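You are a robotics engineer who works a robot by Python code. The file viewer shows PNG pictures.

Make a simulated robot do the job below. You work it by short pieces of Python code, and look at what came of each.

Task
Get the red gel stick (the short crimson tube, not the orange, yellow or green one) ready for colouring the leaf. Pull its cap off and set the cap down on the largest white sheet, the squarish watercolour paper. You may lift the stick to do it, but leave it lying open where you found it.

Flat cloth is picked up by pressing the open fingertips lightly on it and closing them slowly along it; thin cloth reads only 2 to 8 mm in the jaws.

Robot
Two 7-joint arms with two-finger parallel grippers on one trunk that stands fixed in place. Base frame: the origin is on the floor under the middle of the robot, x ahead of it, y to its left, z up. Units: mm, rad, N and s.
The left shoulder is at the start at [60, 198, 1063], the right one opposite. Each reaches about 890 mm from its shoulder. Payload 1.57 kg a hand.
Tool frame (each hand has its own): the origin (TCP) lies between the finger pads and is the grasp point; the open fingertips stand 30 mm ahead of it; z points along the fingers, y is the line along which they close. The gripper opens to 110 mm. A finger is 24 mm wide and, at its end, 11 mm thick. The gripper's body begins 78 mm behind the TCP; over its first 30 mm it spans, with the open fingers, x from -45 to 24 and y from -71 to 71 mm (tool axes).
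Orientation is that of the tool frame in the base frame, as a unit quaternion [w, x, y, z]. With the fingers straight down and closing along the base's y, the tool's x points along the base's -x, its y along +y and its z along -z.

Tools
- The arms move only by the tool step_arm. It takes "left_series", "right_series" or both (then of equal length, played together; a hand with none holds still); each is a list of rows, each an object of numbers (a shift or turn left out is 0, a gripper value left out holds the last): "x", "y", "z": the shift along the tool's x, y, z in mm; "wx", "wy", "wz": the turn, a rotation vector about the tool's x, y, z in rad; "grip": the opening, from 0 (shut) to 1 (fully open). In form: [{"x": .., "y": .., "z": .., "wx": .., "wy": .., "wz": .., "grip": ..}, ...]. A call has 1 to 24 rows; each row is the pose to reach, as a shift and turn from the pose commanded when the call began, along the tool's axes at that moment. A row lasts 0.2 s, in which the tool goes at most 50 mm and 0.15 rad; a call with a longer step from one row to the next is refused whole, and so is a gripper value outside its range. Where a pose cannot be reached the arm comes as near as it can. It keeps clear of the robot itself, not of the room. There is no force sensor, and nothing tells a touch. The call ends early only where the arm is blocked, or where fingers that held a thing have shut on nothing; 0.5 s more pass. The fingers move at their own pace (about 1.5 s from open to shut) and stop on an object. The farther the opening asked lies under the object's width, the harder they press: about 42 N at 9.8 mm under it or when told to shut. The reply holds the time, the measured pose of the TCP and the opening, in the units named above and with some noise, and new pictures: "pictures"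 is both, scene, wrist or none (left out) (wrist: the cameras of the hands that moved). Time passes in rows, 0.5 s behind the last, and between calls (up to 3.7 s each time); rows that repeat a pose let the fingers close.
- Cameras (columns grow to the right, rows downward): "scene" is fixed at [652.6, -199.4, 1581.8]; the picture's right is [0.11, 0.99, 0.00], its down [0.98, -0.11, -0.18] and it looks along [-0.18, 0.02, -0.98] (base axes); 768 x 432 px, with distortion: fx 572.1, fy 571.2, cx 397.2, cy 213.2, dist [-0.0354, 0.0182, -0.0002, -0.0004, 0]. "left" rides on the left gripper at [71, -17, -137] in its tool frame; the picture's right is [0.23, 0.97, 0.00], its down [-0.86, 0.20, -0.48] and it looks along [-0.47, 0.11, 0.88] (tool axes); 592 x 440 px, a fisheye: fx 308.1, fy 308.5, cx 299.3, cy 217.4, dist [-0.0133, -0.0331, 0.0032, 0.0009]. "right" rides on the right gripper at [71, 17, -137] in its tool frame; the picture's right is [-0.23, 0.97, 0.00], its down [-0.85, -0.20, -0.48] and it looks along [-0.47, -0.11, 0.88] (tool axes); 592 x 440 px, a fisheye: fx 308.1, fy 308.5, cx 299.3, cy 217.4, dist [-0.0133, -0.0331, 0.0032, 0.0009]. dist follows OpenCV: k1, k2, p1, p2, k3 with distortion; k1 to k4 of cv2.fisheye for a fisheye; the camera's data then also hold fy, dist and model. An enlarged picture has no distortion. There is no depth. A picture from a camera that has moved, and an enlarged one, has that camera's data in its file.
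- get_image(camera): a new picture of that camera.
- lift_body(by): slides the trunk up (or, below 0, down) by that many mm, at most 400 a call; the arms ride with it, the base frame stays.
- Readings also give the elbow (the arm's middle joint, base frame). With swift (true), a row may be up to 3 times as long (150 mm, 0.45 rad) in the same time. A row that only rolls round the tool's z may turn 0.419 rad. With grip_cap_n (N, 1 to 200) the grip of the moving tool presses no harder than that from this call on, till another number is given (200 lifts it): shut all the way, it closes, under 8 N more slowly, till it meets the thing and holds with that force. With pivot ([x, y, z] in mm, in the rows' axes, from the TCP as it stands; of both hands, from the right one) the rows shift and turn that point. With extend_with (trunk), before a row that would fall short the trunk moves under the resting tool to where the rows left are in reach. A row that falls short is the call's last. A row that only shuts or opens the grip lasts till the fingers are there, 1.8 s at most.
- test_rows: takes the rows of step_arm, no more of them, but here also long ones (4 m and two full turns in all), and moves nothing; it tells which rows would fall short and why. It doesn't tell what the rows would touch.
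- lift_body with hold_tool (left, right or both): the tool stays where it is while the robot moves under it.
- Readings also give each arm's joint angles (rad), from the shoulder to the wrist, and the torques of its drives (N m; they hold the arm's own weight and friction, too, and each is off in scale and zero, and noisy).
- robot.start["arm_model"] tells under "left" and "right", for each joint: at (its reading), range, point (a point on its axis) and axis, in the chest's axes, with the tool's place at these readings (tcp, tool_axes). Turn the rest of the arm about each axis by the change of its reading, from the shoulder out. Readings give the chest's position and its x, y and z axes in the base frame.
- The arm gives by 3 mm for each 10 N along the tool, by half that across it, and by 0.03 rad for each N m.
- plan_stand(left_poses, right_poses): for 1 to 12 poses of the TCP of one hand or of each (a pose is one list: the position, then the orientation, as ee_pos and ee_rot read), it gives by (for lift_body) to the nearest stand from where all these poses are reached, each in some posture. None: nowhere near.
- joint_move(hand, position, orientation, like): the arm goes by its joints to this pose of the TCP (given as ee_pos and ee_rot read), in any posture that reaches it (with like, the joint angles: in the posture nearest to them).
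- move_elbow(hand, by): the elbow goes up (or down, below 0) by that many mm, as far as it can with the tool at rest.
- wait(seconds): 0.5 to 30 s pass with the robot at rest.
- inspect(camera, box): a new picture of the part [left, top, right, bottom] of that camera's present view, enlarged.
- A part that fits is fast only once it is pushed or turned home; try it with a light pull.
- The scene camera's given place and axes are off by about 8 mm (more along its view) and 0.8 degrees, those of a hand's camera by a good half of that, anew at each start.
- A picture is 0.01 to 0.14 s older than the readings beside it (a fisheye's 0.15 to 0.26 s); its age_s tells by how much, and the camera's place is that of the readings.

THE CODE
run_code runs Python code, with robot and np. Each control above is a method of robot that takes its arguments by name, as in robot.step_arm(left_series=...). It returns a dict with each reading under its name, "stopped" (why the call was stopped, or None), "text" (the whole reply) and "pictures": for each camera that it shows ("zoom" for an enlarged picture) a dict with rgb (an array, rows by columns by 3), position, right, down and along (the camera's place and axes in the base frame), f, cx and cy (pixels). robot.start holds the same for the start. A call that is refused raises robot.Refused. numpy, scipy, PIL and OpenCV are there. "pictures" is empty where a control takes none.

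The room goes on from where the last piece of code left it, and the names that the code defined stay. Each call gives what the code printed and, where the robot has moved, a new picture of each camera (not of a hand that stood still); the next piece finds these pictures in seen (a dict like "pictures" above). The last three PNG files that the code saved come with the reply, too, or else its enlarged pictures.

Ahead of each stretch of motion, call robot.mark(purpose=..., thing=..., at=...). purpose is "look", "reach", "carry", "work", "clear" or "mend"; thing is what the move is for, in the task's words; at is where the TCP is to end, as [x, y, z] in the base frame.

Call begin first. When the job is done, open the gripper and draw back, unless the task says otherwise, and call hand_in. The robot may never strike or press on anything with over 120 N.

Request:
begin()

```text
The code runs in /workdir/runs/start0.
time_s: 0.0
left_ee_pos: [461.7, -33.7, 1016.8]
left_ee_rot: [0.0, 0.001, 1.0, 0.001]
left_finger_gap: 110.1
left_joint angles: [-0.899, 0.552, -0.372, 1.588, -0.11, 1.223, 0.607]
left_joint torques: [-4.0, -12.3, 1.52, -6.3, -0.01, 0.01, 0.0]
left_elbow: [189.0, 150.6, 1343.1]
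right_ee_pos: [411.5, -381.7, 958.1]
right_ee_rot: [0.0, 0.0, 1.0, 0.001]
right_finger_gap: 110.0
right_joint angles: [0.209, 0.058, -0.131, 1.962, -0.377, 1.033, -0.161]
right_joint torques: [-1.42, -11.97, 2.25, -5.68, 0.07, -0.04, -0.1]
right_elbow: [109.6, -320.1, 1345.1]
trunk travel left (down, up): [-511.0, 79.0]
chest position: [1.2, -2.3, 1062.7]
chest axes: [[1.0, 0.0, -0.0014], [0.0, 1.0, 0.001], [0.0014, -0.001, 1.0]]
at 0 s; pictures: scene, right, left
```

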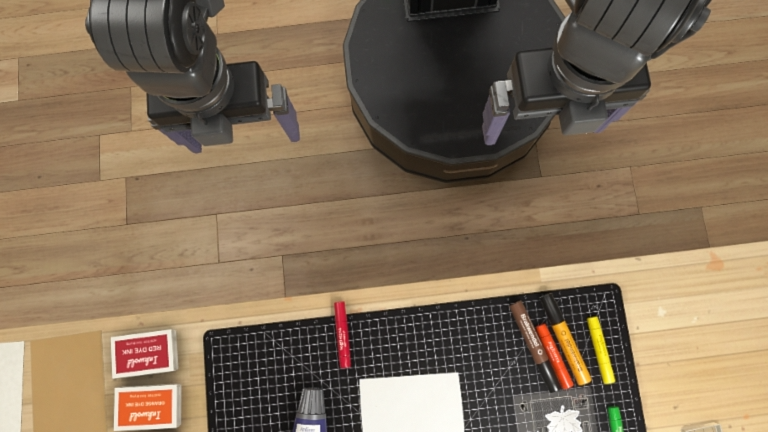

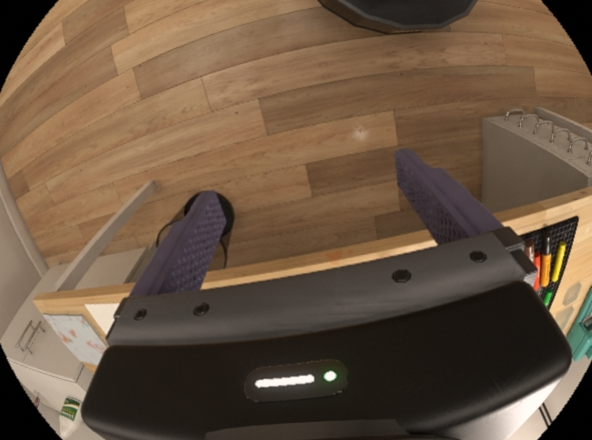

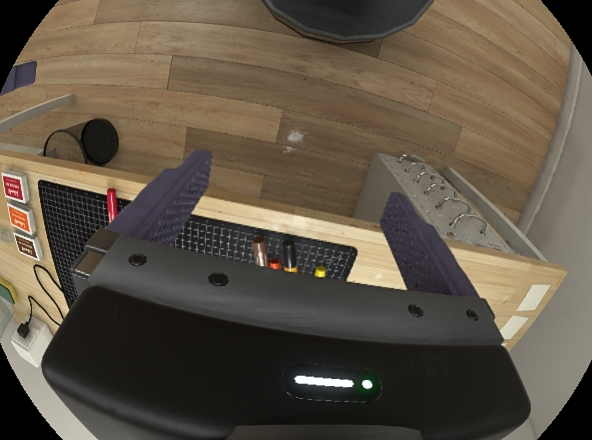

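```python
import json
print(robot.start.keys())
print(robot.start['arm_model'])
for k,v in robot.start['pictures'].items():
    print(k,{a:(b if a!='rgb' else b.shape) for a,b in v.items()})
r=robot.inspect(camera='scene',box=[290,285,400,385])
z=r['pictures']['zoom']; print({a:(b if a!='rgb' else b.shape) for a,b in z.items()})
z1=z
r=robot.inspect(camera='scene',box=[280,270,660,432])
z2=r['pictures']['zoom']
r=robot.inspect(camera='left',box=[70,165,160,245])
z3=r['pictures']['zoom']
```

```text
dict_keys(['stopped', 'text', 'time_s', 'left_ee_pos', 'left_ee_rot', 'left_finger_gap', 'left_joint angles', 'left_joint torques', 'left_elbow', 'right_ee_pos', 'right_ee_rot', 'right_finger_gap', 'right_joint angles', 'right_joint torques', 'right_elbow', 'trunk travel left (down, up)', 'chest position', 'chest axes', 'pictures', 'arm_model'])
{'left': {'at': [-0.89919, 0.55065, -0.37228, 1.58825, -0.1103, 1.22382, 0.6072], 'range': [[-2.25147, 2.25147], [-1.46608, 2.05949], [-2.56563, 2.56563], [0.03491, 2.56563], [-2.86234, 2.86234], [-1.41372, 1.41372], [-3.00197, 3.00197]], 'point': [[58.8, 144.4, -150.4], [58.6, 199.5, 0.1], [88.5, 191.0, 87.1], [186.6, 151.9, 278.5], [281.7, 90.6, 276.1], [457.8, -31.7, 199.3], [458.0, -31.8, 129.3]], 'axis': [[-0.0013, 0.3439, 0.939], [0.7831, 0.5843, -0.2129], [-0.3243, 0.0916, -0.9415], [0.5365, 0.8376, -0.1033], [-0.7733, 0.5369, 0.3372], [0.5704, 0.8214, 0.0003], [-0.0025, 0.0015, 1.0]], 'slides': [False, False, False, False, False, False, False], 'tcp': [458.4, -32.0, -43.7], 'tool_axes': [[-1.0, -0.0002, -0.0025], [-0.0002, 1.0, -0.0015], [0.0025, -0.0015, -1.0]]}, 'right': {'at': [0.20961, 0.05672, -0.13177, 1.9621, -0.37647, 1.03411, -0.16127], 'range': [[-2.25147, 2.25147], [-1.46608, 2.05949], [-2.56563, 2.56563], [0.03491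, 2.56563], [-2.86234, 2.86234], [-1.41372, 1.41372], [-3.00197, 3.00197]], 'point': [[58.8, -142.5, -150.1], [58.6, -197.3, 0.5], [63.6, -229.9, 86.8], [109.2, -316.5, 282.3], [215.0, -347.2, 256.5], [408.4, -378.7, 140.4], [408.6, -378.8, 70.4]], 'axis': [[0.0013, 0.3419, -0.9397], [0.2077, 0.9191, 0.3347], [0.0542, -0.3525, 0.9343], [0.3342, 0.8881, 0.3157], [0.8492, -0.1384, -0.5097], [0.1604, 0.987, -0.0006], [0.0018, -0.0009, -1.0]], 'slides': [False, False, False, False, False, False, False], 'tcp': [408.9, -378.9, -102.6], 'tool_axes': [[-1.0, -0.0002, -0.0018], [-0.0002, 1.0, -0.0009], [0.0018, -0.0009, -1.0]]}}
scene {'position': array([ 652.6, -199.4, 1581.8]), 'right': array([0.1103, 0.9939, 0.    ]), 'down': array([ 0.9771, -0.1085, -0.1833]), 'along': array([-0.1822,  0.0202, -0.9831]), 'f': 572.1, 'cx': 397.2, 'cy': 213.2, 'fy': 571.2, 'dist': array([-0.0354,  0.0182, -0.0002, -0.0004,  0.    ]), 'model': 'radial', 'age_s': 0.078, 'rgb': (432, 768, 3)}
right {'position': array([ 340.5, -365.5, 1094.7]), 'right': array([0.227 , 0.9739, 0.0023]), 'down': array([ 0.8554, -0.2004,  0.4776]), 'along': array([ 0.4656, -0.1065, -0.8786]), 'f': 308.1, 'cx': 299.3, 'cy': 217.4, 'fy': 308.5, 'dist': array([-0.0133, -0.0331,  0.0032,  0.0009]), 'model': 'fisheye', 'age_s': 0.207, 'rgb': (440, 592, 3)}
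left {'position': array([ 389.3,  -50. , 1154.1]), 'right': array([-0.2271,  0.9739,  0.0031]), 'down': array([0.8554, 0.1979, 0.4788]), 'along': array([ 0.4656,  0.1114, -0.8779]), 'f': 308.1, 'cx': 299.3, 'cy': 217.4, 'fy': 308.5, 'dist': array([-0.0133, -0.0331,  0.0032,  0.0009]), 'model': 'fisheye', 'age_s': 0.223, 'rgb': (440, 592, 3)}
{'position': array([ 652.6, -199.4, 1581.8]), 'right': array([0.1103, 0.9939, 0.    ]), 'down': array([ 0.9771, -0.1085, -0.1833]), 'along': array([-0.1822,  0.0202, -0.9831]), 'f': 2470.1, 'cx': 610.1, 'cy': -311.0, 'age_s': 0.078, 'rgb': (435, 768, 3)}
at 0 s; pictures: 002_zoom.png, 003_zoom.png, 004_zoom.png
```

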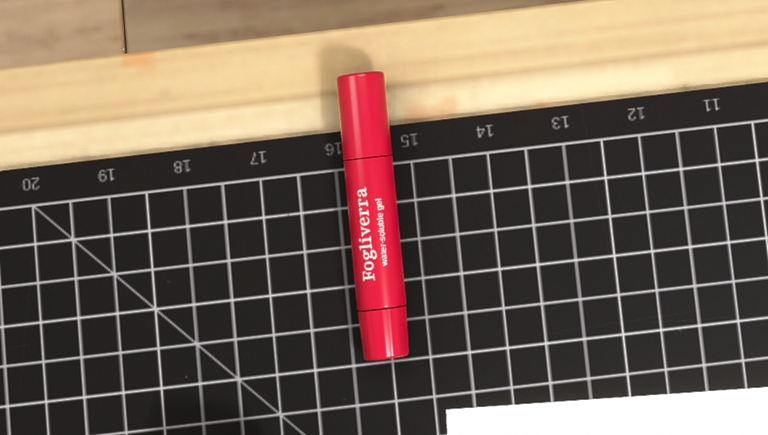

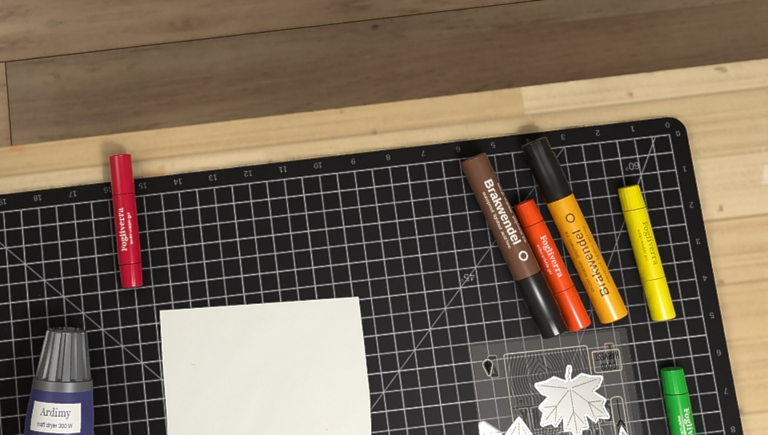

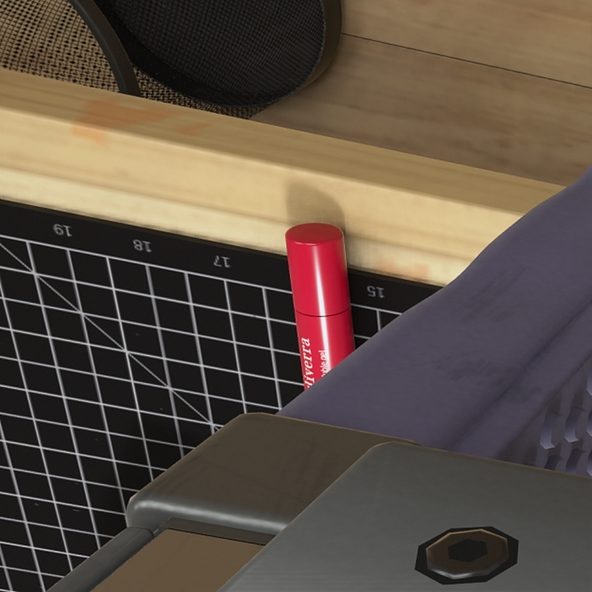

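```python
import cv2
from PIL import Image
def ray(c,u,v):
    f=c['f']; fy=c.get('fy',f)
    K=np.array([[f,0,c['cx']],[0,fy,c['cy']],[0,0,1.]])
    p=np.array([[[u,v]]],float)
    m=c.get('model')
    if m=='fisheye': x,y=cv2.fisheye.undistortPoints(p,K,np.array(c['dist'],float))[0,0]
    elif m=='radial': x,y=cv2.undistortPoints(p,K,np.array(c['dist'],float))[0,0]
    else: x,y=(u-c['cx'])/f,(v-c['cy'])/fy
    d=np.array(c['along'])+x*np.array(c['right'])+y*np.array(c['down'])
    return np.array(c['position'],float),d/np.linalg.norm(d)
def onz(c,u,v,z):
    o,d=ray(c,u,v); return o+d*(z-o[2])/d[2]
def tri(*rs):
    A=np.zeros((3,3));b=np.zeros(3)
    for o,d in rs:
        M=np.eye(3)-np.outer(d,d);A+=M;b+=M@o
    p=np.linalg.solve(A,b)
    return p,[float(np.linalg.norm(np.cross(p-o,d))) for o,d in rs]
def proj(c,P):
    q=np.array(P,float)-c['position']; q=np.array([q@c['right'],q@c['down'],q@c['along']])
    f=c['f']; fy=c.get('fy',f)
    K=np.array([[f,0,c['cx']],[0,fy,c['cy']],[0,0,1.]])
    m=c.get('model')
    if m=='fisheye': return cv2.fisheye.projectPoints(q.reshape(1,1,3),np.zeros(3),np.zeros(3),K,np.array(c['dist'],float))[0][0,0]
    if m=='radial': return cv2.projectPoints(q.reshape(1,1,3),np.zeros(3),np.zeros(3),K,np.array(c['dist'],float))[0][0,0]
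    return np.array([c['cx']+f*q[0]/q[2],c['cy']+fy*q[1]/q[2]])
np.set_printoptions(precision=3,suppress=True,linewidth=160)
print('19',tri(ray(z1,106,174),ray(z3,63,230)))
print('18',tri(ray(z1,182,166),ray(z3,142,246)))
print('17',tri(ray(z1,258,157),ray(z3,222,262)))
print('15',tri(ray(z1,409,140),ray(z3,375,293)))
print('seam',tri(ray(z1,366,157),ray(z3,322,316)))
print('end',tri(ray(z1,360,74),ray(z3,314,243)))
za=robot.inspect(camera='scene',box=[306,295,378,375])['pictures']['zoom']
zb=robot.inspect(camera='left',box=[235,205,375,300])['pictures']['zoom']
zc=robot.inspect(camera='scene',box=[490,275,650,432])['pictures']['zoom']
```

```text
19 (array([ 635.063, -368.967,  771.478]), [10.293129132169023, 10.293129132168927])
18 (array([ 635.329, -344.676,  771.445]), [10.413401398670077, 10.413401398670118])
17 (array([ 635.514, -320.173,  771.093]), [10.229689878354709, 10.22968987835481])
15 (array([ 635.952, -271.621,  770.862]), [10.241420722598678, 10.241420722598594])
seam (array([ 640.747, -283.705,  782.142]), [8.819451742025104, 8.819451742025022])
end (array([ 614.103, -283.282,  782.273]), [9.1613575714119, 9.161357571412116])
at 0 s; pictures: 005_zoom.png, 006_zoom.png, 007_zoom.png
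```

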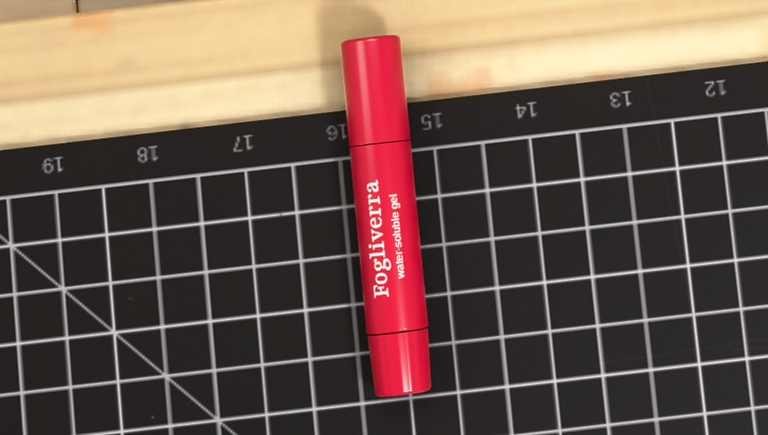

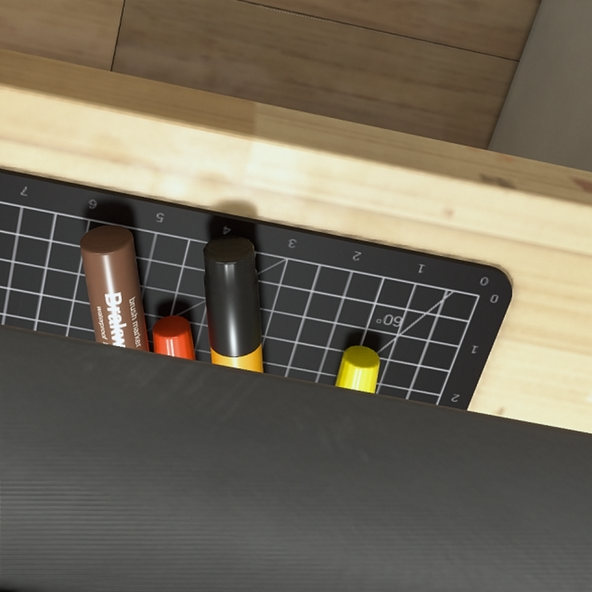

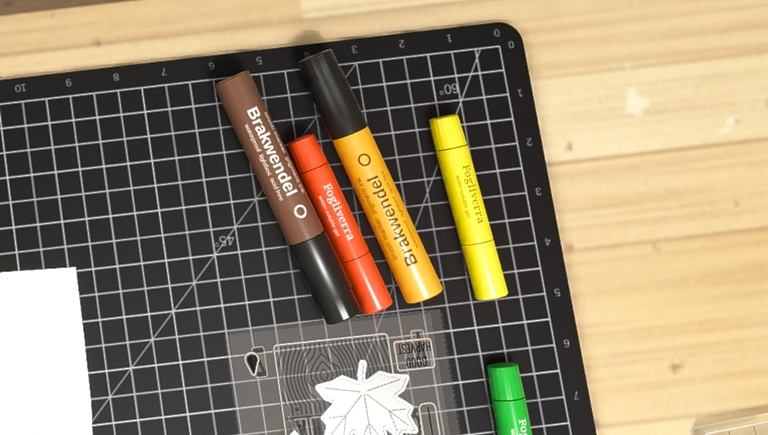

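```python
zd=robot.inspect(camera='scene',box=[0,310,200,432])['pictures']['zoom']
ze=robot.inspect(camera='right',box=[25,270,145,390])['pictures']['zoom']
zf=robot.inspect(camera='left',box=[470,240,580,360])['pictures']['zoom']
```

```text
at 0 s; pictures: 008_zoom.png, 009_zoom.png, 010_zoom.png
```

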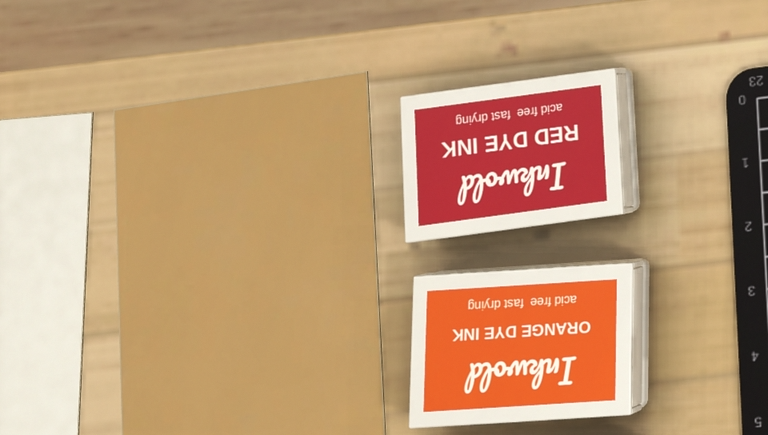

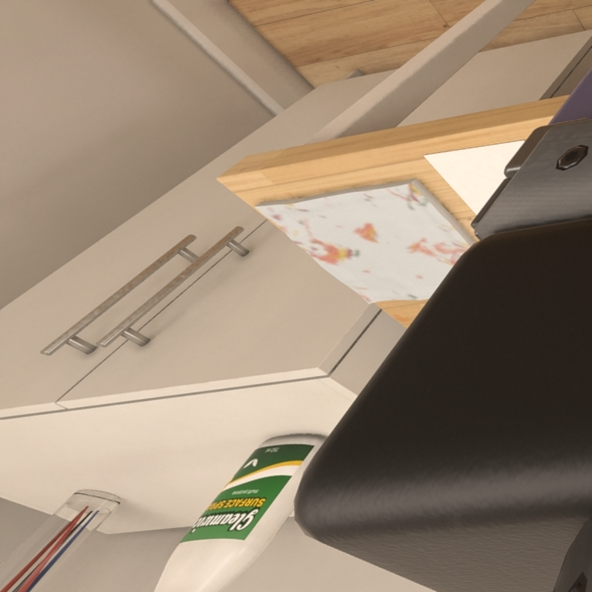

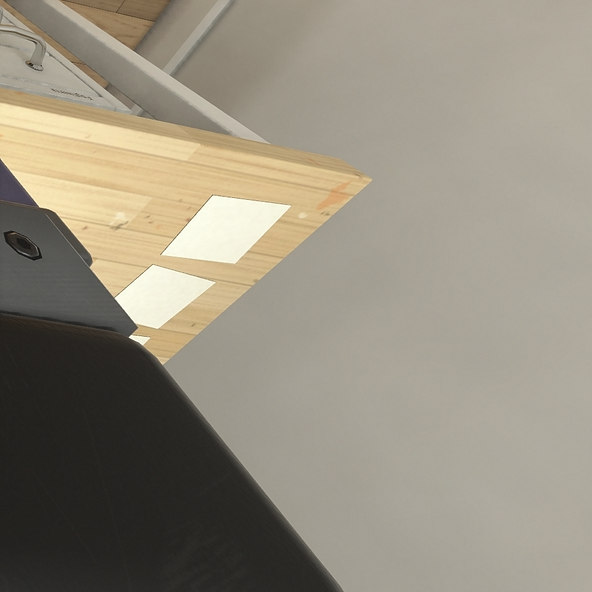

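```python
S=robot.start['pictures']
for Z in (750,):
    print('sheet mat',onz(z2,160,310,Z),onz(z2,358,296,Z),onz(z2,167,434,Z))
    print('sheet right',onz(zd,92,112,Z),onz(zd,78,434,Z),onz(ze,424,154,Z),onz(ze,477,214,Z),onz(ze,523,141,Z))
    print('left sheets',[onz(zf,*p,Z) for p in [(213,195),(292,205),(236,263),(160,254)]])
    print('rag',[onz(ze,*p,Z) for p in [(255,207),(415,180),(370,302)]])
    print('stick',onz(za,371,38,Z+8),onz(za,403,394,Z+8))
zg=robot.inspect(camera='right',box=[510,205,592,315])['pictures']['zoom']
zh=robot.inspect(camera='left',box=[0,160,120,330])['pictures']['zoom']
zi=robot.inspect(camera='scene',box=[345,362,480,432])['pictures']['zoom']
```

```text
sheet mat [ 728.78  -261.341  750.   ] [ 734.677 -122.175  750.   ] [ 811.206 -264.645  750.   ]
sheet right [ 625.365 -735.682  750.   ] [ 750.274 -739.964  750.   ] [ 617.116 -875.006  750.   ] [ 708.655 -878.124  750.   ] [ 623.386 -771.811  750.   ]
left sheets [array([654.419, 576.24 , 750.   ]), array([648.481, 660.86 , 750.   ]), array([732.154, 666.596, 750.   ]), array([738.049, 579.942, 750.   ])]
rag [array([  645.345, -1096.917,   750.   ]), array([ 647.508, -907.569,  750.   ]), array([  824.806, -1101.624,   750.   ])]
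stick [ 619.066 -278.417  758.   ] [ 710.472 -278.562  758.   ]
at 0 s; pictures: 011_zoom.png, 012_zoom.png, 013_zoom.png
```

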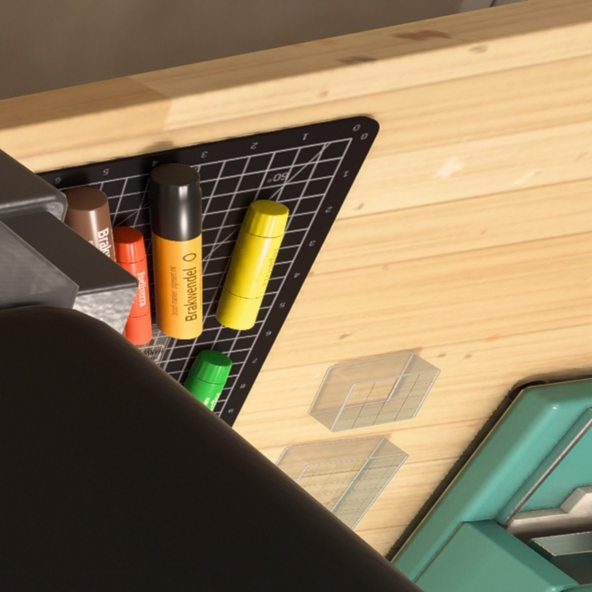

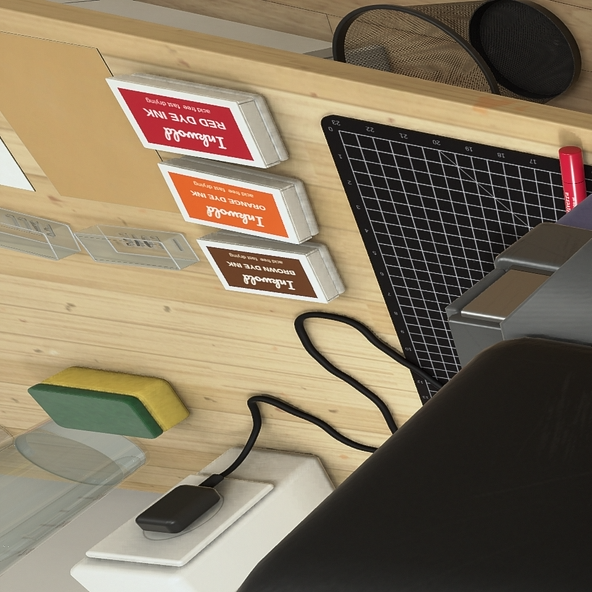

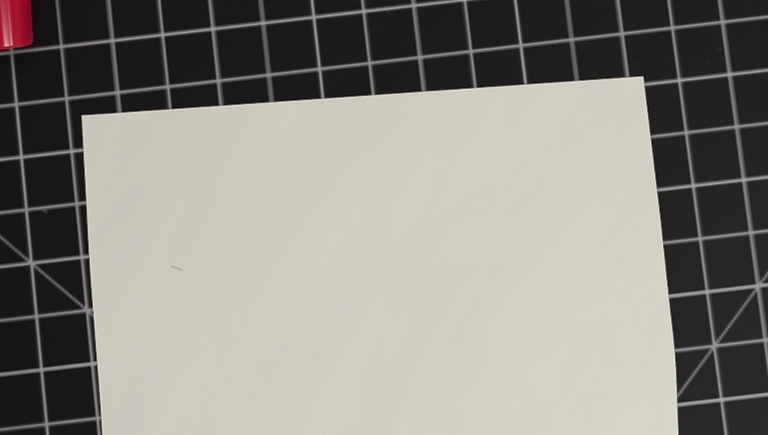

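```python
print(onz(zh,35,190,750),onz(zh,97,48,750),onz(zd,367,72,750),onz(zh,63,194,750))
zj=robot.inspect(camera='left',box=[0,150,30,250])['pictures']['zoom']
zk=robot.inspect(camera='scene',box=[0,335,60,432])['pictures']['zoom']
zl=robot.inspect(camera='left',box=[30,170,130,270])['pictures']['zoom']
```

```text
[ 772.298 -781.057  750.   ] [ 616.737 -660.432  750.   ] [ 621.683 -623.924  750.   ] [ 771.362 -759.074  750.   ]
at 0 s; pictures: 014_zoom.png, 015_zoom.png, 016_zoom.png
```

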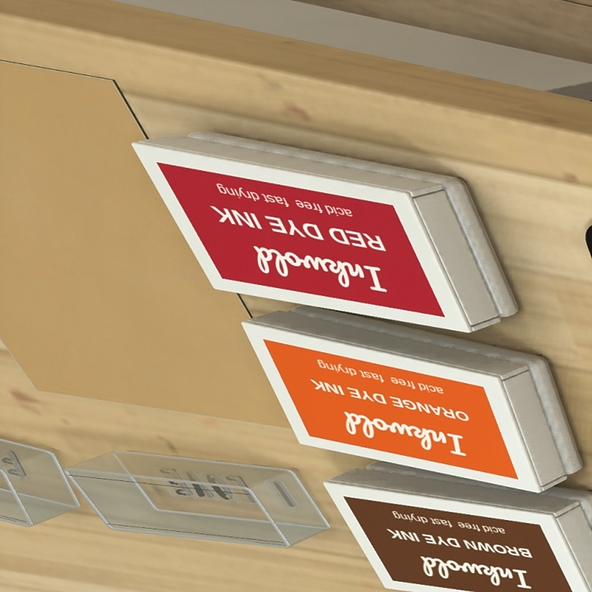

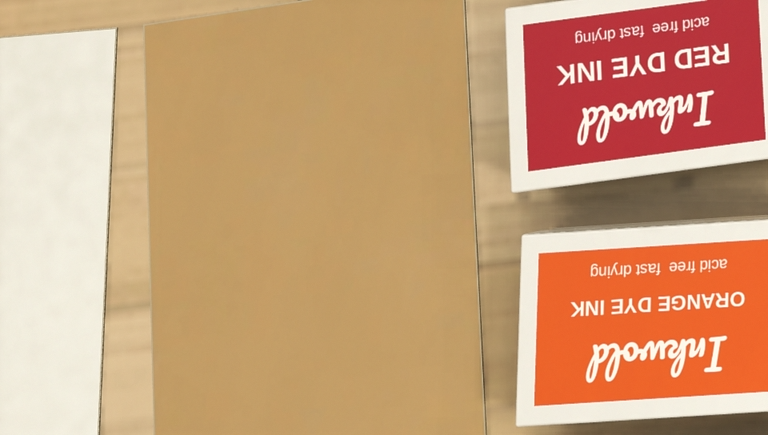

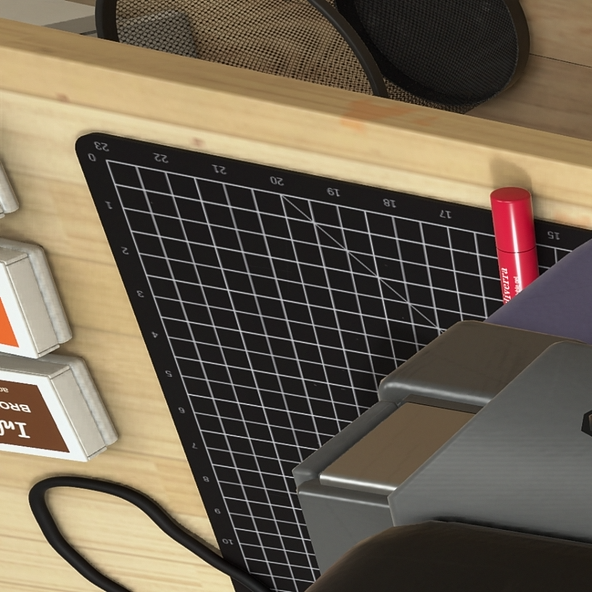

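```python
f1=robot.inspect(camera='right',box=[165,180,245,260])['pictures']['zoom']
f2=robot.inspect(camera='right',box=[380,140,460,220])['pictures']['zoom']
f3=robot.inspect(camera='left',box=[150,140,230,220])['pictures']['zoom']
f4=robot.inspect(camera='left',box=[360,180,440,260])['pictures']['zoom']
f5=robot.inspect(camera='scene',box=[140,70,320,165])['pictures']['zoom']
f6=robot.inspect(camera='scene',box=[470,65,650,160])['pictures']['zoom']
Image.fromarray(np.hstack([f1['rgb'],f2['rgb']])).save('fr.png')
Image.fromarray(np.hstack([f3['rgb'],f4['rgb']])).save('fl.png')
Image.fromarray(np.vstack([f5['rgb'],f6['rgb']])).save('fs.png')
```

```text
at 0 s; pictures: fr.png, fl.png, fs.png
```

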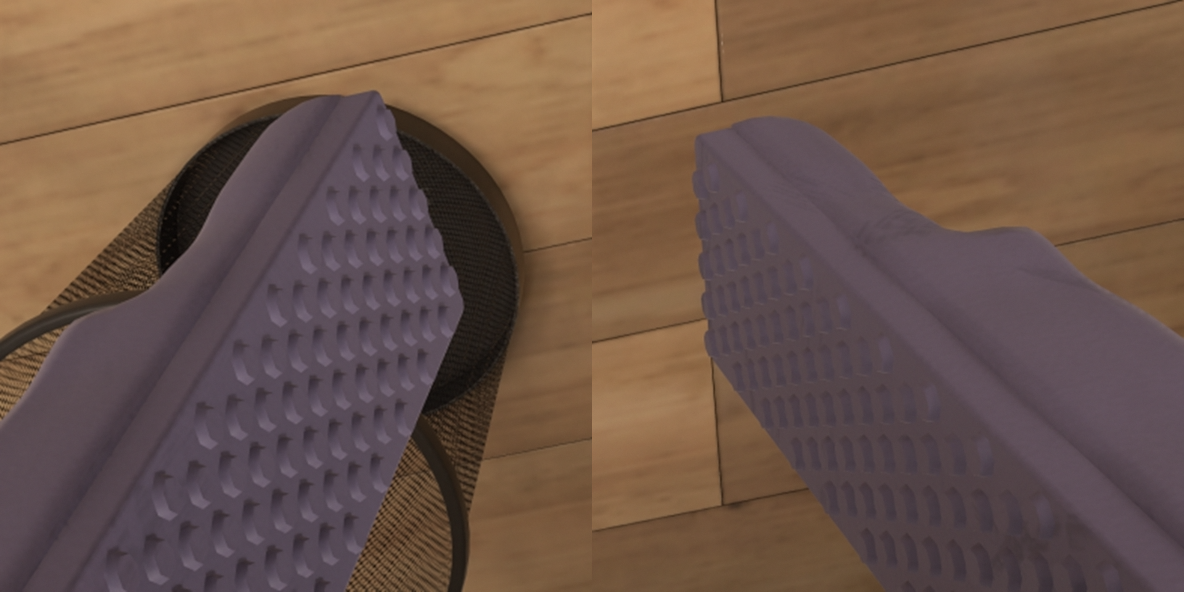

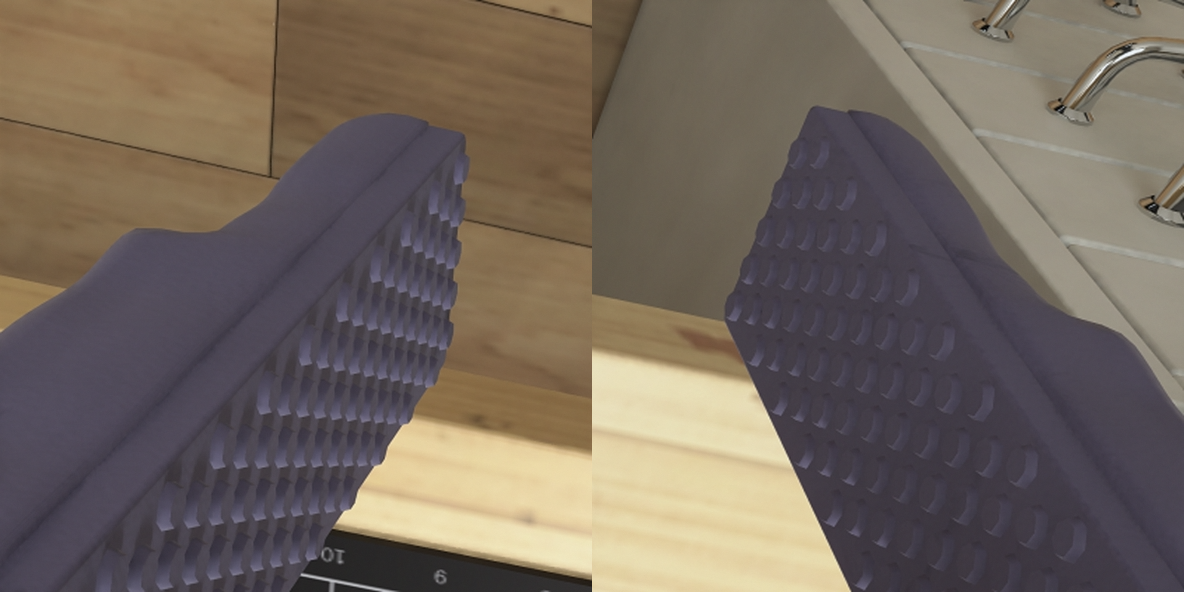

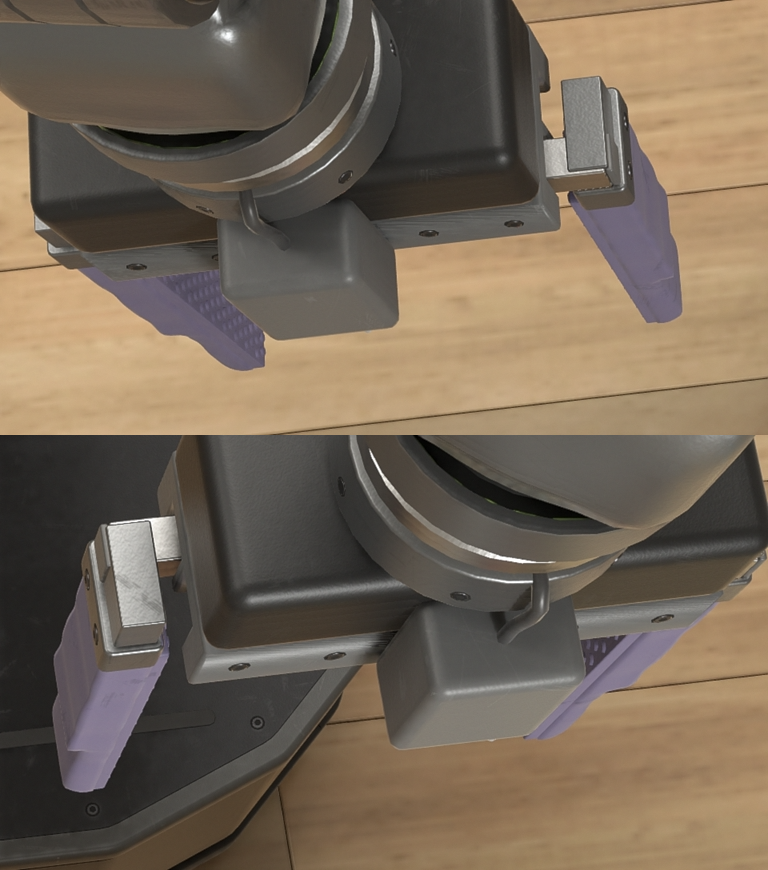

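```python
from scipy.spatial.transform import Rotation as Rot, Slerp
from scipy.optimize import least_squares
def Rq(q): return Rot.from_quat([q[1],q[2],q[3],q[0]]).as_matrix()
def qR(R):
    q=Rot.from_matrix(R).as_quat(); return [float(q[3]),float(q[0]),float(q[1]),float(q[2])]
st=robot.start
T0={h:(np.array(st[h+'_ee_pos']),Rq(st[h+'_ee_rot'])) for h in ('left','right')}
def tool_on_y(c,u,v,T,y):
    o,d=ray(c,u,v); o=T[1].T@(o-T[0]); d=T[1].T@d
    return o+d*(y-o[1])/d[1]
def tool_on_z(c,u,v,T,z):
    o,d=ray(c,u,v); o=T[1].T@(o-T[0]); d=T[1].T@d
    return o+d*(z-o[2])/d[2]
for n,c,h,pts in [('f1',f1,'right',[(378,91),(463,312)]),('f2',f2,'right',[(104,136),(117,355)]),('f3',f3,'left',[(465,133),(450,352)]),('f4',f4,'left',[(223,106),(133,320)])]:
    print(n,[tool_on_z(c,*p,T0[h],30) for p in pts])
print(tool_on_z(f5,264,367,T0['right'],30),tool_on_z(f5,646,322,T0['right'],30))
print(tool_on_z(f6,107,788-435,T0['left'],30),tool_on_z(f6,524,739-435,T0['left'],30))
for c in (S['left'],f3,f4,z3,zl): print(c['position'])
```

```text
f1 [array([ 12.826, -49.71 ,  30.   ]), array([-10.412, -50.021,  30.   ])]
f2 [array([12.638, 59.426, 30.   ]), array([-9.815, 59.029, 30.   ])]
f3 [array([ 14.125, -53.955,  30.   ]), array([ -7.638, -53.412,  30.   ])]
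f4 [array([14.062, 56.134, 30.   ]), array([-9.165, 56.086, 30.   ])]
[-21.065 -27.919  30.   ] [-19.838  79.768  30.   ]
[-16.546 -39.383  30.   ] [-15.229  69.211  30.   ]
[ 389.3  -50.  1154.1]
[ 389.3  -50.  1154.1]
[ 389.3  -50.  1154.1]
[ 389.3  -50.  1154.1]
[ 389.3  -50.  1154.1]
at 0 s; pictures: none, as the robot has not moved
```

```python
# camera error model: rotation w about camera centre + shift t, in mount frame (tool frame or base)
CAMS=['scene','left','right']
par=np.zeros(18+6); par[18:24]=[645,110,755,0,25.4,11.5]
def fix(c,cam,Rm=None,p=None):
    p=par if p is None else p
    i=CAMS.index(cam)*6
    if Rm is None: Rm=np.eye(3) if cam=='scene' else c.get('Rm',T0[cam][1])
    Q=Rot.from_rotvec(Rm@p[i+3:i+6]).as_matrix()
    A=np.array([c['right'],c['down'],c['along']]).T
    U,_,Vt=np.linalg.svd(A); A=Q@U@Vt
    d=dict(c); d['position']=np.array(c['position'])+Rm@p[i:i+3]; d['right'],d['down'],d['along']=A.T
    return d
def matP(a,b,p=None):
    p=par if p is None else p
    x,y,z,th,s=p[18:23]
    return np.array([x,y,z])+s*(b*np.array([np.cos(th),np.sin(th),0])+a*np.array([np.sin(th),-np.cos(th),0]))
seed=[(zl,'left',23,0,107,160),(zl,'left',20,0,281,194),(zb,'left',0,0,479,294),(zb,'left',3,0,287,258),
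      (zg,'right',0,0,352,138),(z1,'scene',20,0,34,207),(zc,'scene',0,0,500,45),(zd,'scene',23,0,757,98)]
tips=[(f1,'right','right',1,-55,378,91),(f1,'right','right',-1,-55,463,312),(f2,'right','right',1,55,104,136),(f2,'right','right',-1,55,117,355),
      (f3,'left','left',1,-55,465,133),(f3,'left','left',-1,-55,450,355),(f4,'left','left',1,55,223,106),(f4,'left','left',-1,55,133,320),
      (f5,'scene','right',-1,-55,264,367),(f5,'scene','right',-1,55,646,322),(f6,'scene','left',-1,-55,107,353),(f6,'scene','left',-1,55,524,304)]
def res(p,grid,sg=0.3,scale_sd=0.05):
    r=[];cache={}
    for c,cam,a,b,u,v in grid:
        if id(c) not in cache: cache[id(c)]=fix(c,cam,p=p)
        cc=cache[id(c)];P=matP(a,b,p)
        r+=list((proj(cc,P)-[u,v])/c['f']*((P-cc['position'])@cc['along'])/sg)
    for c,cam,h,sx,y,u,v in tips:
        cc=fix(c,cam,p=p);P=T0[h][0]+T0[h][1]@np.array([sx*p[23],y+np.sign(y)*0.3,30])
        r+=list((proj(cc,P)-[u,v])/c['f']*((P-cc['position'])@cc['along'])/(1.0 if cam=='scene' else 0.5))
    for i,(a,b) in enumerate([(8,0.014),(4,0.007),(4,0.007)]):
        r+=list(p[6*i:6*i+3]/a)+list(p[6*i+3:6*i+6]/b)
    r+=[(p[22]-25.4)/scale_sd,(p[23]-11.5)/1]
    return np.array(r)
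o=least_squares(res,par,args=(seed,0.7),x_scale='jac');par=o.x;print(par,o.cost);print(o.fun)
def detect(c,cam,win=4.0,thr=0.8,cc=None):
    cc=cc or fix(c,cam);g=cv2.cvtColor(c['rgb'],cv2.COLOR_RGB2GRAY).astype(np.float32);out=[]
    k=5;n=int((win+4)*k);m=4*k
    xs=np.arange(-m,m+1)/k;l=np.exp(-xs**2/2/0.5**2);tm=np.maximum(l[:,None],l[None,:]).astype(np.float32)
    for a in np.arange(0.5,23,0.5):
        for b in np.arange(0.5,17,0.5):
            P=matP(a,b)
            if (P-cc['position'])@cc['along']<20: continue
            uv=proj(cc,P)
            if not(15<uv[0]<g.shape[1]-15 and 15<uv[1]<g.shape[0]-15): continue
            e=(win+4)/25.4
            src=np.float32([proj(cc,matP(a+i*e,b+j*e)) for i,j in [(-1,-1),(1,-1),(1,1),(-1,1)]])
            H=cv2.getPerspectiveTransform(np.float32([[0,0],[2*n,0],[2*n,2*n],[0,2*n]]),src)
            w=cv2.warpPerspective(g,H,(2*n+1,2*n+1),flags=cv2.WARP_INVERSE_MAP|cv2.INTER_LINEAR)
            s=cv2.matchTemplate(w,tm,cv2.TM_CCOEFF_NORMED);_,mx,_,loc=cv2.minMaxLoc(s)
            if mx>thr and 0<loc[0]<s.shape[1]-1 and 0<loc[1]<s.shape[0]-1:
                q=H@[loc[0]+m,loc[1]+m,1];out.append((c,cam,a,b,q[0]/q[2],q[1]/q[2]))
    return out
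```

```text
[  2.043  -7.586  16.169  -0.02    0.005  -0.003  -1.822  -0.535  -1.482   0.005  -0.002  -0.     -0.382  -4.778  -2.302  -0.001   0.     -0.001 646.408
  91.032 760.86    0.001  25.405  11.529] 8.24642295881988
[ 0.274  0.041 -0.487 -0.139  0.078  0.423  0.087 -0.378  0.061 -0.095 -0.401 -0.488 -0.172  0.204  0.594  0.537 -0.228  0.307 -0.005 -0.653 -0.39   0.063
  0.436  0.426  0.686 -0.156 -0.607  0.935 -0.184 -0.036  0.11  -0.637  0.059 -0.262 -0.997  0.022  0.276 -0.221  0.515  0.097  0.255 -0.948  2.021 -1.435
  0.35  -0.211 -0.455 -0.134 -0.371  0.649 -0.252 -0.065 -0.096 -1.195 -0.575 -0.16   0.036 -0.111  0.099  0.029]
at 0 s; pictures: none, as the robot has not moved
```

```python
grid=[]
rng=np.random.default_rng(0)
for c,cam in [(z1,'scene'),(zc,'scene'),(zi,'scene'),(z3,'left'),(zl,'left'),(zb,'left'),(zg,'right')]:
    d=detect(c,cam,thr=0.75);print(cam,len(d))
    idx=rng.permutation(len(d))[:18];grid+=[d[i] for i in idx]
o=least_squares(res,par,args=(grid+seed,0.3,2.0),x_scale='jac');print(o.x,o.cost,np.sqrt(np.diag(np.linalg.inv(o.jac.T@o.jac)))[18:])
o=least_squares(res,par,args=(grid+seed,0.3,0.05),x_scale='jac');par=o.x;print(par,o.cost,np.sqrt(np.diag(np.linalg.inv(o.jac.T@o.jac)))[18:])
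Z=par[20];ZT=Z-3
F=lambda c,cam:fix(c,cam)
print('sheet mat',onz(F(zi,'scene'),82,115,Z),onz(F(zi,'scene'),643,76,Z),onz(F(zi,'scene'),102,434,Z),onz(F(zi,'scene'),675,350,Z),onz(F(zi,'scene'),678,434,Z))
print('sheet right',onz(F(zd,'scene'),92,112,ZT),onz(F(zd,'scene'),78,434,ZT),onz(F(ze,'right'),424,154,ZT),onz(F(ze,'right'),477,214,ZT),onz(F(zh,'left'),35,190,ZT))
print('kraft',onz(F(zh,'left'),97,48,ZT),onz(F(zd,'scene'),367,72,ZT),onz(F(zh,'left'),63,194,ZT),onz(F(zd,'scene'),115,112,ZT))
print('left sheets',[onz(F(zf,'left'),*p,ZT) for p in [(213,195),(292,205),(236,263),(160,254)]])
c=F(za,'scene')
for n,a,b in [('cap end',(341,41),(400,37)),('seam',(350,147),(410,141)),('knob seam',(367,334),(429,327)),('end',(374,395),(431,390))]:
    A=onz(c,*a,Z+7.5);B=onz(c,*b,Z+7.5);print(n,(A+B)/2,np.linalg.norm(A-B))
print('seam top',tri(ray(F(z1,'scene'),366,157),ray(F(z3,'left'),322,316)))
print('table edge',onz(F(z1,'scene'),200,45,ZT))
print('dryer tip',onz(F(z2,'scene'),47,330,Z+20),onz(F(z2,'scene'),85,330,Z+20))
```

```text
scene 104
scene 158
scene 37
left 55
left 143
left 30
right 28
[ -0.473  -9.679  17.056  -0.017   0.     -0.005  -1.414  -1.213  -1.889   0.001  -0.003  -0.001   0.814  -4.314  -1.699   0.002  -0.007  -0.002 648.221
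  92.238 759.579  -0.001  25.478  11.599] 28.781629014390287 [0.777 0.58  0.931 0.002 0.051 0.181]
[  0.171  -9.702  16.394  -0.017   0.002  -0.005  -1.458  -1.229  -1.849   0.002  -0.003  -0.      0.8    -4.355  -1.808   0.002  -0.006  -0.002 647.752
  91.883 760.158  -0.001  25.438  11.59 ] 29.37807909172904 [0.647 0.48  0.765 0.002 0.036 0.181]
sheet mat [ 728.146 -286.323  760.158] [ 734.696 -145.874  760.158] [ 803.957 -289.217  760.158] [ 800.236 -146.827  760.158] [ 819.752 -148.769  760.158]
sheet right [ 620.791 -771.704  757.158] [ 748.473 -776.576  757.158] [ 617.467 -875.333  757.158] [ 708.94  -879.124  757.158] [ 772.167 -777.082  757.158]
kraft [ 617.429 -656.557  757.158] [ 617.645 -656.394  757.158] [ 771.194 -755.203  757.158] [ 621.9   -762.066  757.158]
left sheets [array([652.995, 565.713, 757.158]), array([647.007, 648.883, 757.158]), array([729.652, 654.94 , 757.158]), array([735.635, 569.728, 757.158])]
cap end [ 617.254 -303.026  767.658] 15.7513299731211
seam [ 644.881 -303.176  767.658] 15.951502995564233
knob seam [ 693.155 -303.145  767.658] 16.321963654777885
end [ 708.927 -303.52   767.658] 14.92227123528934
seam top (array([ 645.395, -301.91 ,  772.903]), [1.5912452013066676, 1.5912452013067404])
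table edge [ 600.727 -357.238  757.158]
dryer tip [ 730.397 -363.182  780.158] [ 733.364 -337.1    780.158]
at 0 s; pictures: none, as the robot has not moved
```

```python
RD=np.diag([-1.,1,-1])
def ori(tilt,yaw=0):
    return Rot.from_euler('z',yaw,degrees=True).as_matrix()@Rot.from_euler('y',-tilt,degrees=True).as_matrix()@RD
print(ori(55))
cmd={h:(T0[h][0].copy(),T0[h][1].copy()) for h in T0}
def row(h,p,R,g=None):
    p0,R0=cmd[h];s=R0.T@(np.array(p,float)-p0);w=Rot.from_matrix(R0.T@R).as_rotvec()
    d=dict(zip(['x','y','z','wx','wy','wz'],[float(v) for v in list(s)+list(w)]))
    if g is not None:d['grip']=float(g)
    return d
AM=robot.start['arm_model']
def fk(h,q):
    m=AM[h];R=np.eye(3);t=np.zeros(3);pts=[]
    for i in range(7):
        p=np.array(m['point'][i]);a=np.array(m['axis'][i]);a=a/np.linalg.norm(a)
        pts.append(R@p+t)
        Q=Rot.from_rotvec(a*(q[i]-m['at'][i])).as_matrix()
        t=R@(p-Q@p)+t;R=R@Q
    return R@np.array(m['tcp'])+t,R@np.array(m['tool_axes']).T,pts
for q4 in (0.035,0.3,0.5,0.7,0.9,1.2):
    q=list(AM['left']['at']);q[3]=q4;pts=fk('left',q)[2];print(q4,np.linalg.norm(pts[5]-pts[1]))
def tcp_from_corner(C,R): return np.array(C,float)-R@np.array([12,0,30.])
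for t in (0,5,10):
    R=ori(t);p=tcp_from_corner([662,-303,762],R)
    print('R',t,p,robot.test_rows(right_series=[row('right',p+[-20,0,90],R),row('right',p,R)])['text'])
for t in (50,55,60):
    R=ori(t);p=tcp_from_corner([633,-303,761.5],R)
    R2=ori(t,-28);p2=tcp_from_corner([785,-205,762],R2)
    print('L',t,p,p2,robot.test_rows(left_series=[row('left',p+[-60,0,50],R),row('left',p,R),row('left',p+[-40,0,0],R),row('left',p2+[0,0,50],R2),row('left',p2,R2)])['text'])
```

```text
[[-0.574  0.     0.819]
 [ 0.     1.     0.   ]
 [-0.819  0.    -0.574]]
0.035 644.1596172194883
0.3 646.5653255169486
0.5 640.8834918819163
0.7 628.809651959635
0.9 610.4651230315723
1.2 571.6110836157841
R 0 [ 674. -303.  792.] every row is in reach
R 5 [ 671.34  -303.     792.932] every row is in reach
R 10 [ 668.608 -303.     793.628] every row is in reach
L 50 [ 617.732 -303.     789.976] [ 771.519 -197.832  790.476] left hand would fall short: row 1, 2, 3 (row 1: the arm would meet the other arm; short by 42.0 mm and 0.105 rad; another posture of the arm reaches the last pose; with extend_with the robot looks for a place from which the rows are in reach)
L 55 [ 615.308 -303.     788.537] [ 769.379 -196.694  789.037] left hand would fall short: row 1, 2, 3 (row 1: the arm would meet the other arm; short by 42.0 mm and 0.122 rad; another posture of the arm reaches the last pose; with extend_with the robot looks for a place from which the rows are in reach)
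L 60 [ 613.019 -303.     786.892] [ 767.358 -195.62   787.392] left hand would fall short: row 1, 2, 3, 4 (row 1: the arm would meet the other arm; short by 39.0 mm and 0.122 rad; another posture of the arm reaches the last pose; with extend_with the robot looks for a place from which the rows are in reach)
at 0 s; pictures: scene
```

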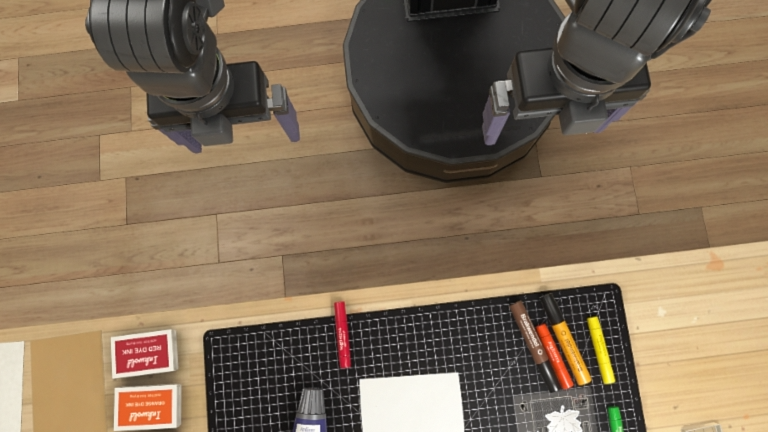

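```python
def ik(h,p,R,q0,chest=np.array([1.2,-2.3,1062.7])):
    rg=np.array(AM[h]['range'])
    def f(q):
        P,Q,_=fk(h,q)
        return np.r_[P+chest-p,200*Rot.from_matrix(Q@R.T).as_rotvec(),0.3*(q-q0)]
    o=least_squares(f,np.clip(q0,rg[:,0]+1e-3,rg[:,1]-1e-3),bounds=(rg[:,0],rg[:,1]))
    return o.x,np.linalg.norm(o.fun[:6]),fk(h,o.x)[2][3]+chest
for tr in (0,5):
  Rr=ori(tr);pr=tcp_from_corner([662,-303,762],Rr)
  print('R ik',ik('right',pr,Rr,np.array(AM['right']['at'])))
  for t in (50,55,60,65):
    R=ori(t);p=tcp_from_corner([633,-303,761.5],R)
    R2=ori(t,-28);p2=tcp_from_corner([785,-205,762],R2)
    L=[row('left',p+[-70,130,110],R),row('left',p+[-60,0,50],R),row('left',p,R),row('left',p+[-40,0,0],R),row('left',p+[-40,60,40],R),row('left',p2+[0,0,40],R2),row('left',p2,R2)]
    Rs=[row('right',pr+[-10,0,70],Rr)]+[row('right',pr,Rr)]*3+[row('right',pr+[-10,0,70],Rr)]+[row('right',pr+[-90,-130,130],Rr)]*2
    print(tr,t,robot.test_rows(left_series=L,right_series=Rs)['text'])
    if tr==0: print('   ',ik('left',p,R,np.array(AM['left']['at'])),ik('left',p2,R2,np.array(AM['left']['at'])))
```

```text
R ik (array([ 0.147,  1.159, -0.065,  0.767, -0.309,  1.174, -0.057]), np.float64(0.003025145268038381), array([ 352.835, -273.574, 1132.758]))
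0 50 every row is in reach
    (array([-1.094,  1.794, -0.718,  0.625, -0.362,  0.683,  1.407]), np.float64(0.001872891561650362), array([ 215.871,  -70.737, 1060.333])) (array([-0.49 ,  1.636, -0.214,  0.549, -0.26 ,  0.257,  0.183]), np.float64(0.0025233280848622505), array([ 332.54 ,   49.714, 1058.311]))
0 55 every row is in reach
    (array([-1.169,  1.829, -0.812,  0.699, -0.382,  0.625,  1.537]), np.float64(0.0015880481114137507), array([ 197.821,  -80.376, 1055.344])) (array([-0.536,  1.589, -0.309,  0.722, -0.337,  0.052,  0.356]), np.float64(0.001289219837573437), array([ 329.558,   44.86 , 1076.28 ]))
0 60 every row is in reach
    (array([-1.232,  1.885, -0.903,  0.738, -0.402,  0.595,  1.665]), np.float64(0.0016542645356540844), array([ 181.753,  -87.23 , 1043.281])) (array([-0.611,  1.602, -0.472,  0.822, -0.233, -0.126,  0.423]), np.float64(0.0011287054196358558), array([ 320.468,   30.119, 1079.939]))
0 65 every row is in reach
    (array([-1.277,  1.95 , -0.982,  0.75 , -0.435,  0.593,  1.794]), np.float64(0.0017967214619049607), array([ 169.241,  -90.735, 1027.172])) (array([-0.655,  1.633, -0.561,  0.882, -0.075, -0.275,  0.371]), np.float64(0.0013701135286388552), array([ 313.687,   19.609, 1075.424]))
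R ik (array([ 0.145,  1.041, -0.069,  0.992, -0.322,  0.983, -0.028]), np.float64(0.0016526854686618438), array([ 340.252, -283.165, 1165.883]))
5 50 every row is in reach
5 55 every row is in reach
5 60 every row is in reach
5 65 every row is in reach
at 0 s; pictures: scene
```

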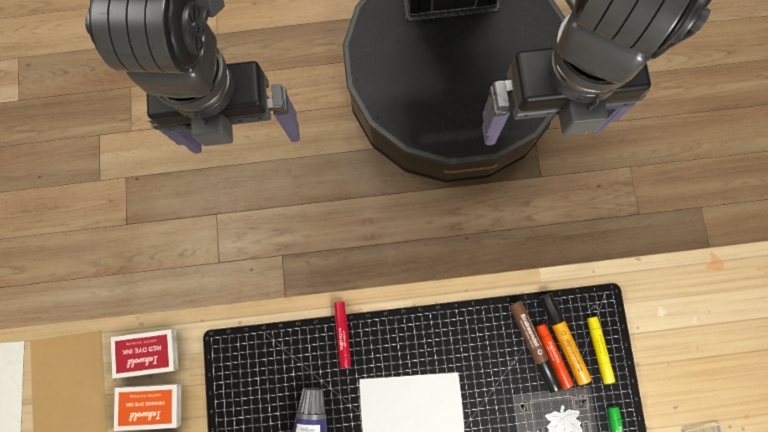

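```python
from math import comb
def ease(s): s=np.clip(s,0,1); return s*s*(3-2*s)
def bez(P,s):
    n=len(P)-1;return sum(comb(n,i)*(1-s)**(n-i)*s**i*np.array(P[i],float) for i in range(n+1))
grip={'left':1.0,'right':1.0}
def path(h,ctrl,R1,n,g1=None,t0=0,t1=1,r0=0,r1=1,start=None):
    p0,R0=start or cmd[h];w=Rot.from_matrix(R0.T@R1).as_rotvec();out=[]
    for i in range(1,n+1):
        u=np.clip((i/n-t0)/(t1-t0),0,1);s=ease(u);sr=ease((u-r0)/(r1-r0))
        out.append((bez([p0]+list(ctrl),s),R0@Rot.from_rotvec(w*sr).as_matrix(),g1))
    return out
def series(L,Rr):
    kw={}
    if L: kw['left_series']=[row('left',*x) for x in L]
    if Rr: kw['right_series']=[row('right',*x) for x in Rr]
    return kw
def steps(h,P):
    a=[cmd[h]]+[x[:2] for x in P]
    return max(np.linalg.norm(a[i+1][0]-a[i][0]) for i in range(len(P))),max(np.linalg.norm(Rot.from_matrix(a[i][1].T@a[i+1][1]).as_rotvec()) for i in range(len(P)))
cur=dict(T0)
def go(L=None,Rr=None,**k):
    r=robot.step_arm(**series(L,Rr),**k)
    for h,P in (('left',L),('right',Rr)):
        if P: cmd[h]=(P[-1][0].copy(),P[-1][1].copy())
        cur[h]=(np.array(r[h+'_ee_pos']),Rq(r[h+'_ee_rot']))
    print(r['text'])
    for h in cmd: print(h,'err',cur[h][0]-cmd[h][0],Rot.from_matrix(cur[h][1]@cmd[h][1].T).as_rotvec())
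    return r
RR=ori(0);RL=ori(52)
pR=tcp_from_corner([662,-303,762],RR);pL=tcp_from_corner([633,-303,761.5],RL)
preR=pR+[0,0,55];preL=pL-RL[:,2]*65
n=15
Pr=path('right',[[620,-312,935],preR],RR,n,0.38,0,0.8)
Pl=path('left',[[500,-230,930],preL],RL,n,0.36,0.05,1)
print(steps('right',Pr),steps('left',Pl),preR,preL)
t=robot.test_rows(**series(Pl,Pr));print(t['text'])
if 'every row is in reach' in t['text']:
    robot.mark(purpose='reach',thing='red gel stick and its cap',at=[float(v) for v in pR])
    r=go(Pl,Pr)
```

```text
(np.float64(40.404099813956435), np.float64(0.0002476851026235062)) (np.float64(37.24465421359736), np.float64(0.09511278314036907)) [ 674. -303.  847.] [ 565.527 -303.     829.444]
every row is in reach
time_s: 5.5
left_ee_pos: [564.8, -301.5, 832.5]
left_ee_rot: [0.44, -0.002, 0.898, 0.001]
left_finger_gap: 39.3
left_joint angles: [-0.878, 1.463, 0.143, 1.04, -1.559, 0.969, 1.909]
left_joint torques: [-4.47, -20.81, 2.67, -6.35, -0.77, 0.43, 0.03]
left_elbow: [255.2, -28.7, 1143.2]
right_ee_pos: [673.5, -301.2, 848.3]
right_ee_rot: [0.0, 0.0, 1.0, -0.001]
right_finger_gap: 41.6
right_joint angles: [0.113, 1.052, -0.056, 0.803, -0.319, 1.253, -0.042]
right_joint torques: [-4.65, -25.02, 0.86, -6.64, 0.02, -0.06, -0.07]
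right_elbow: [342.6, -272.6, 1165.9]
left joints allow a turn about the tool's z of: [4.887, -1.047]
right joints allow a turn about the tool's z of: [3.142, -3.142]
trunk travel left (down, up): [-511.0, 79.0]
chest position: [2.7, -1.1, 1061.5]
chest axes: [[1.0, 0.0, -0.0023], [0.0, 1.0, 0.0015], [0.0023, -0.0015, 1.0]]
left err [-0.727  1.5    3.056] [ 0.    -0.004  0.004]
right err [-0.5  1.8  1.3] [-0.002  0.     0.   ]
at 5 s; pictures: scene, right, left
```

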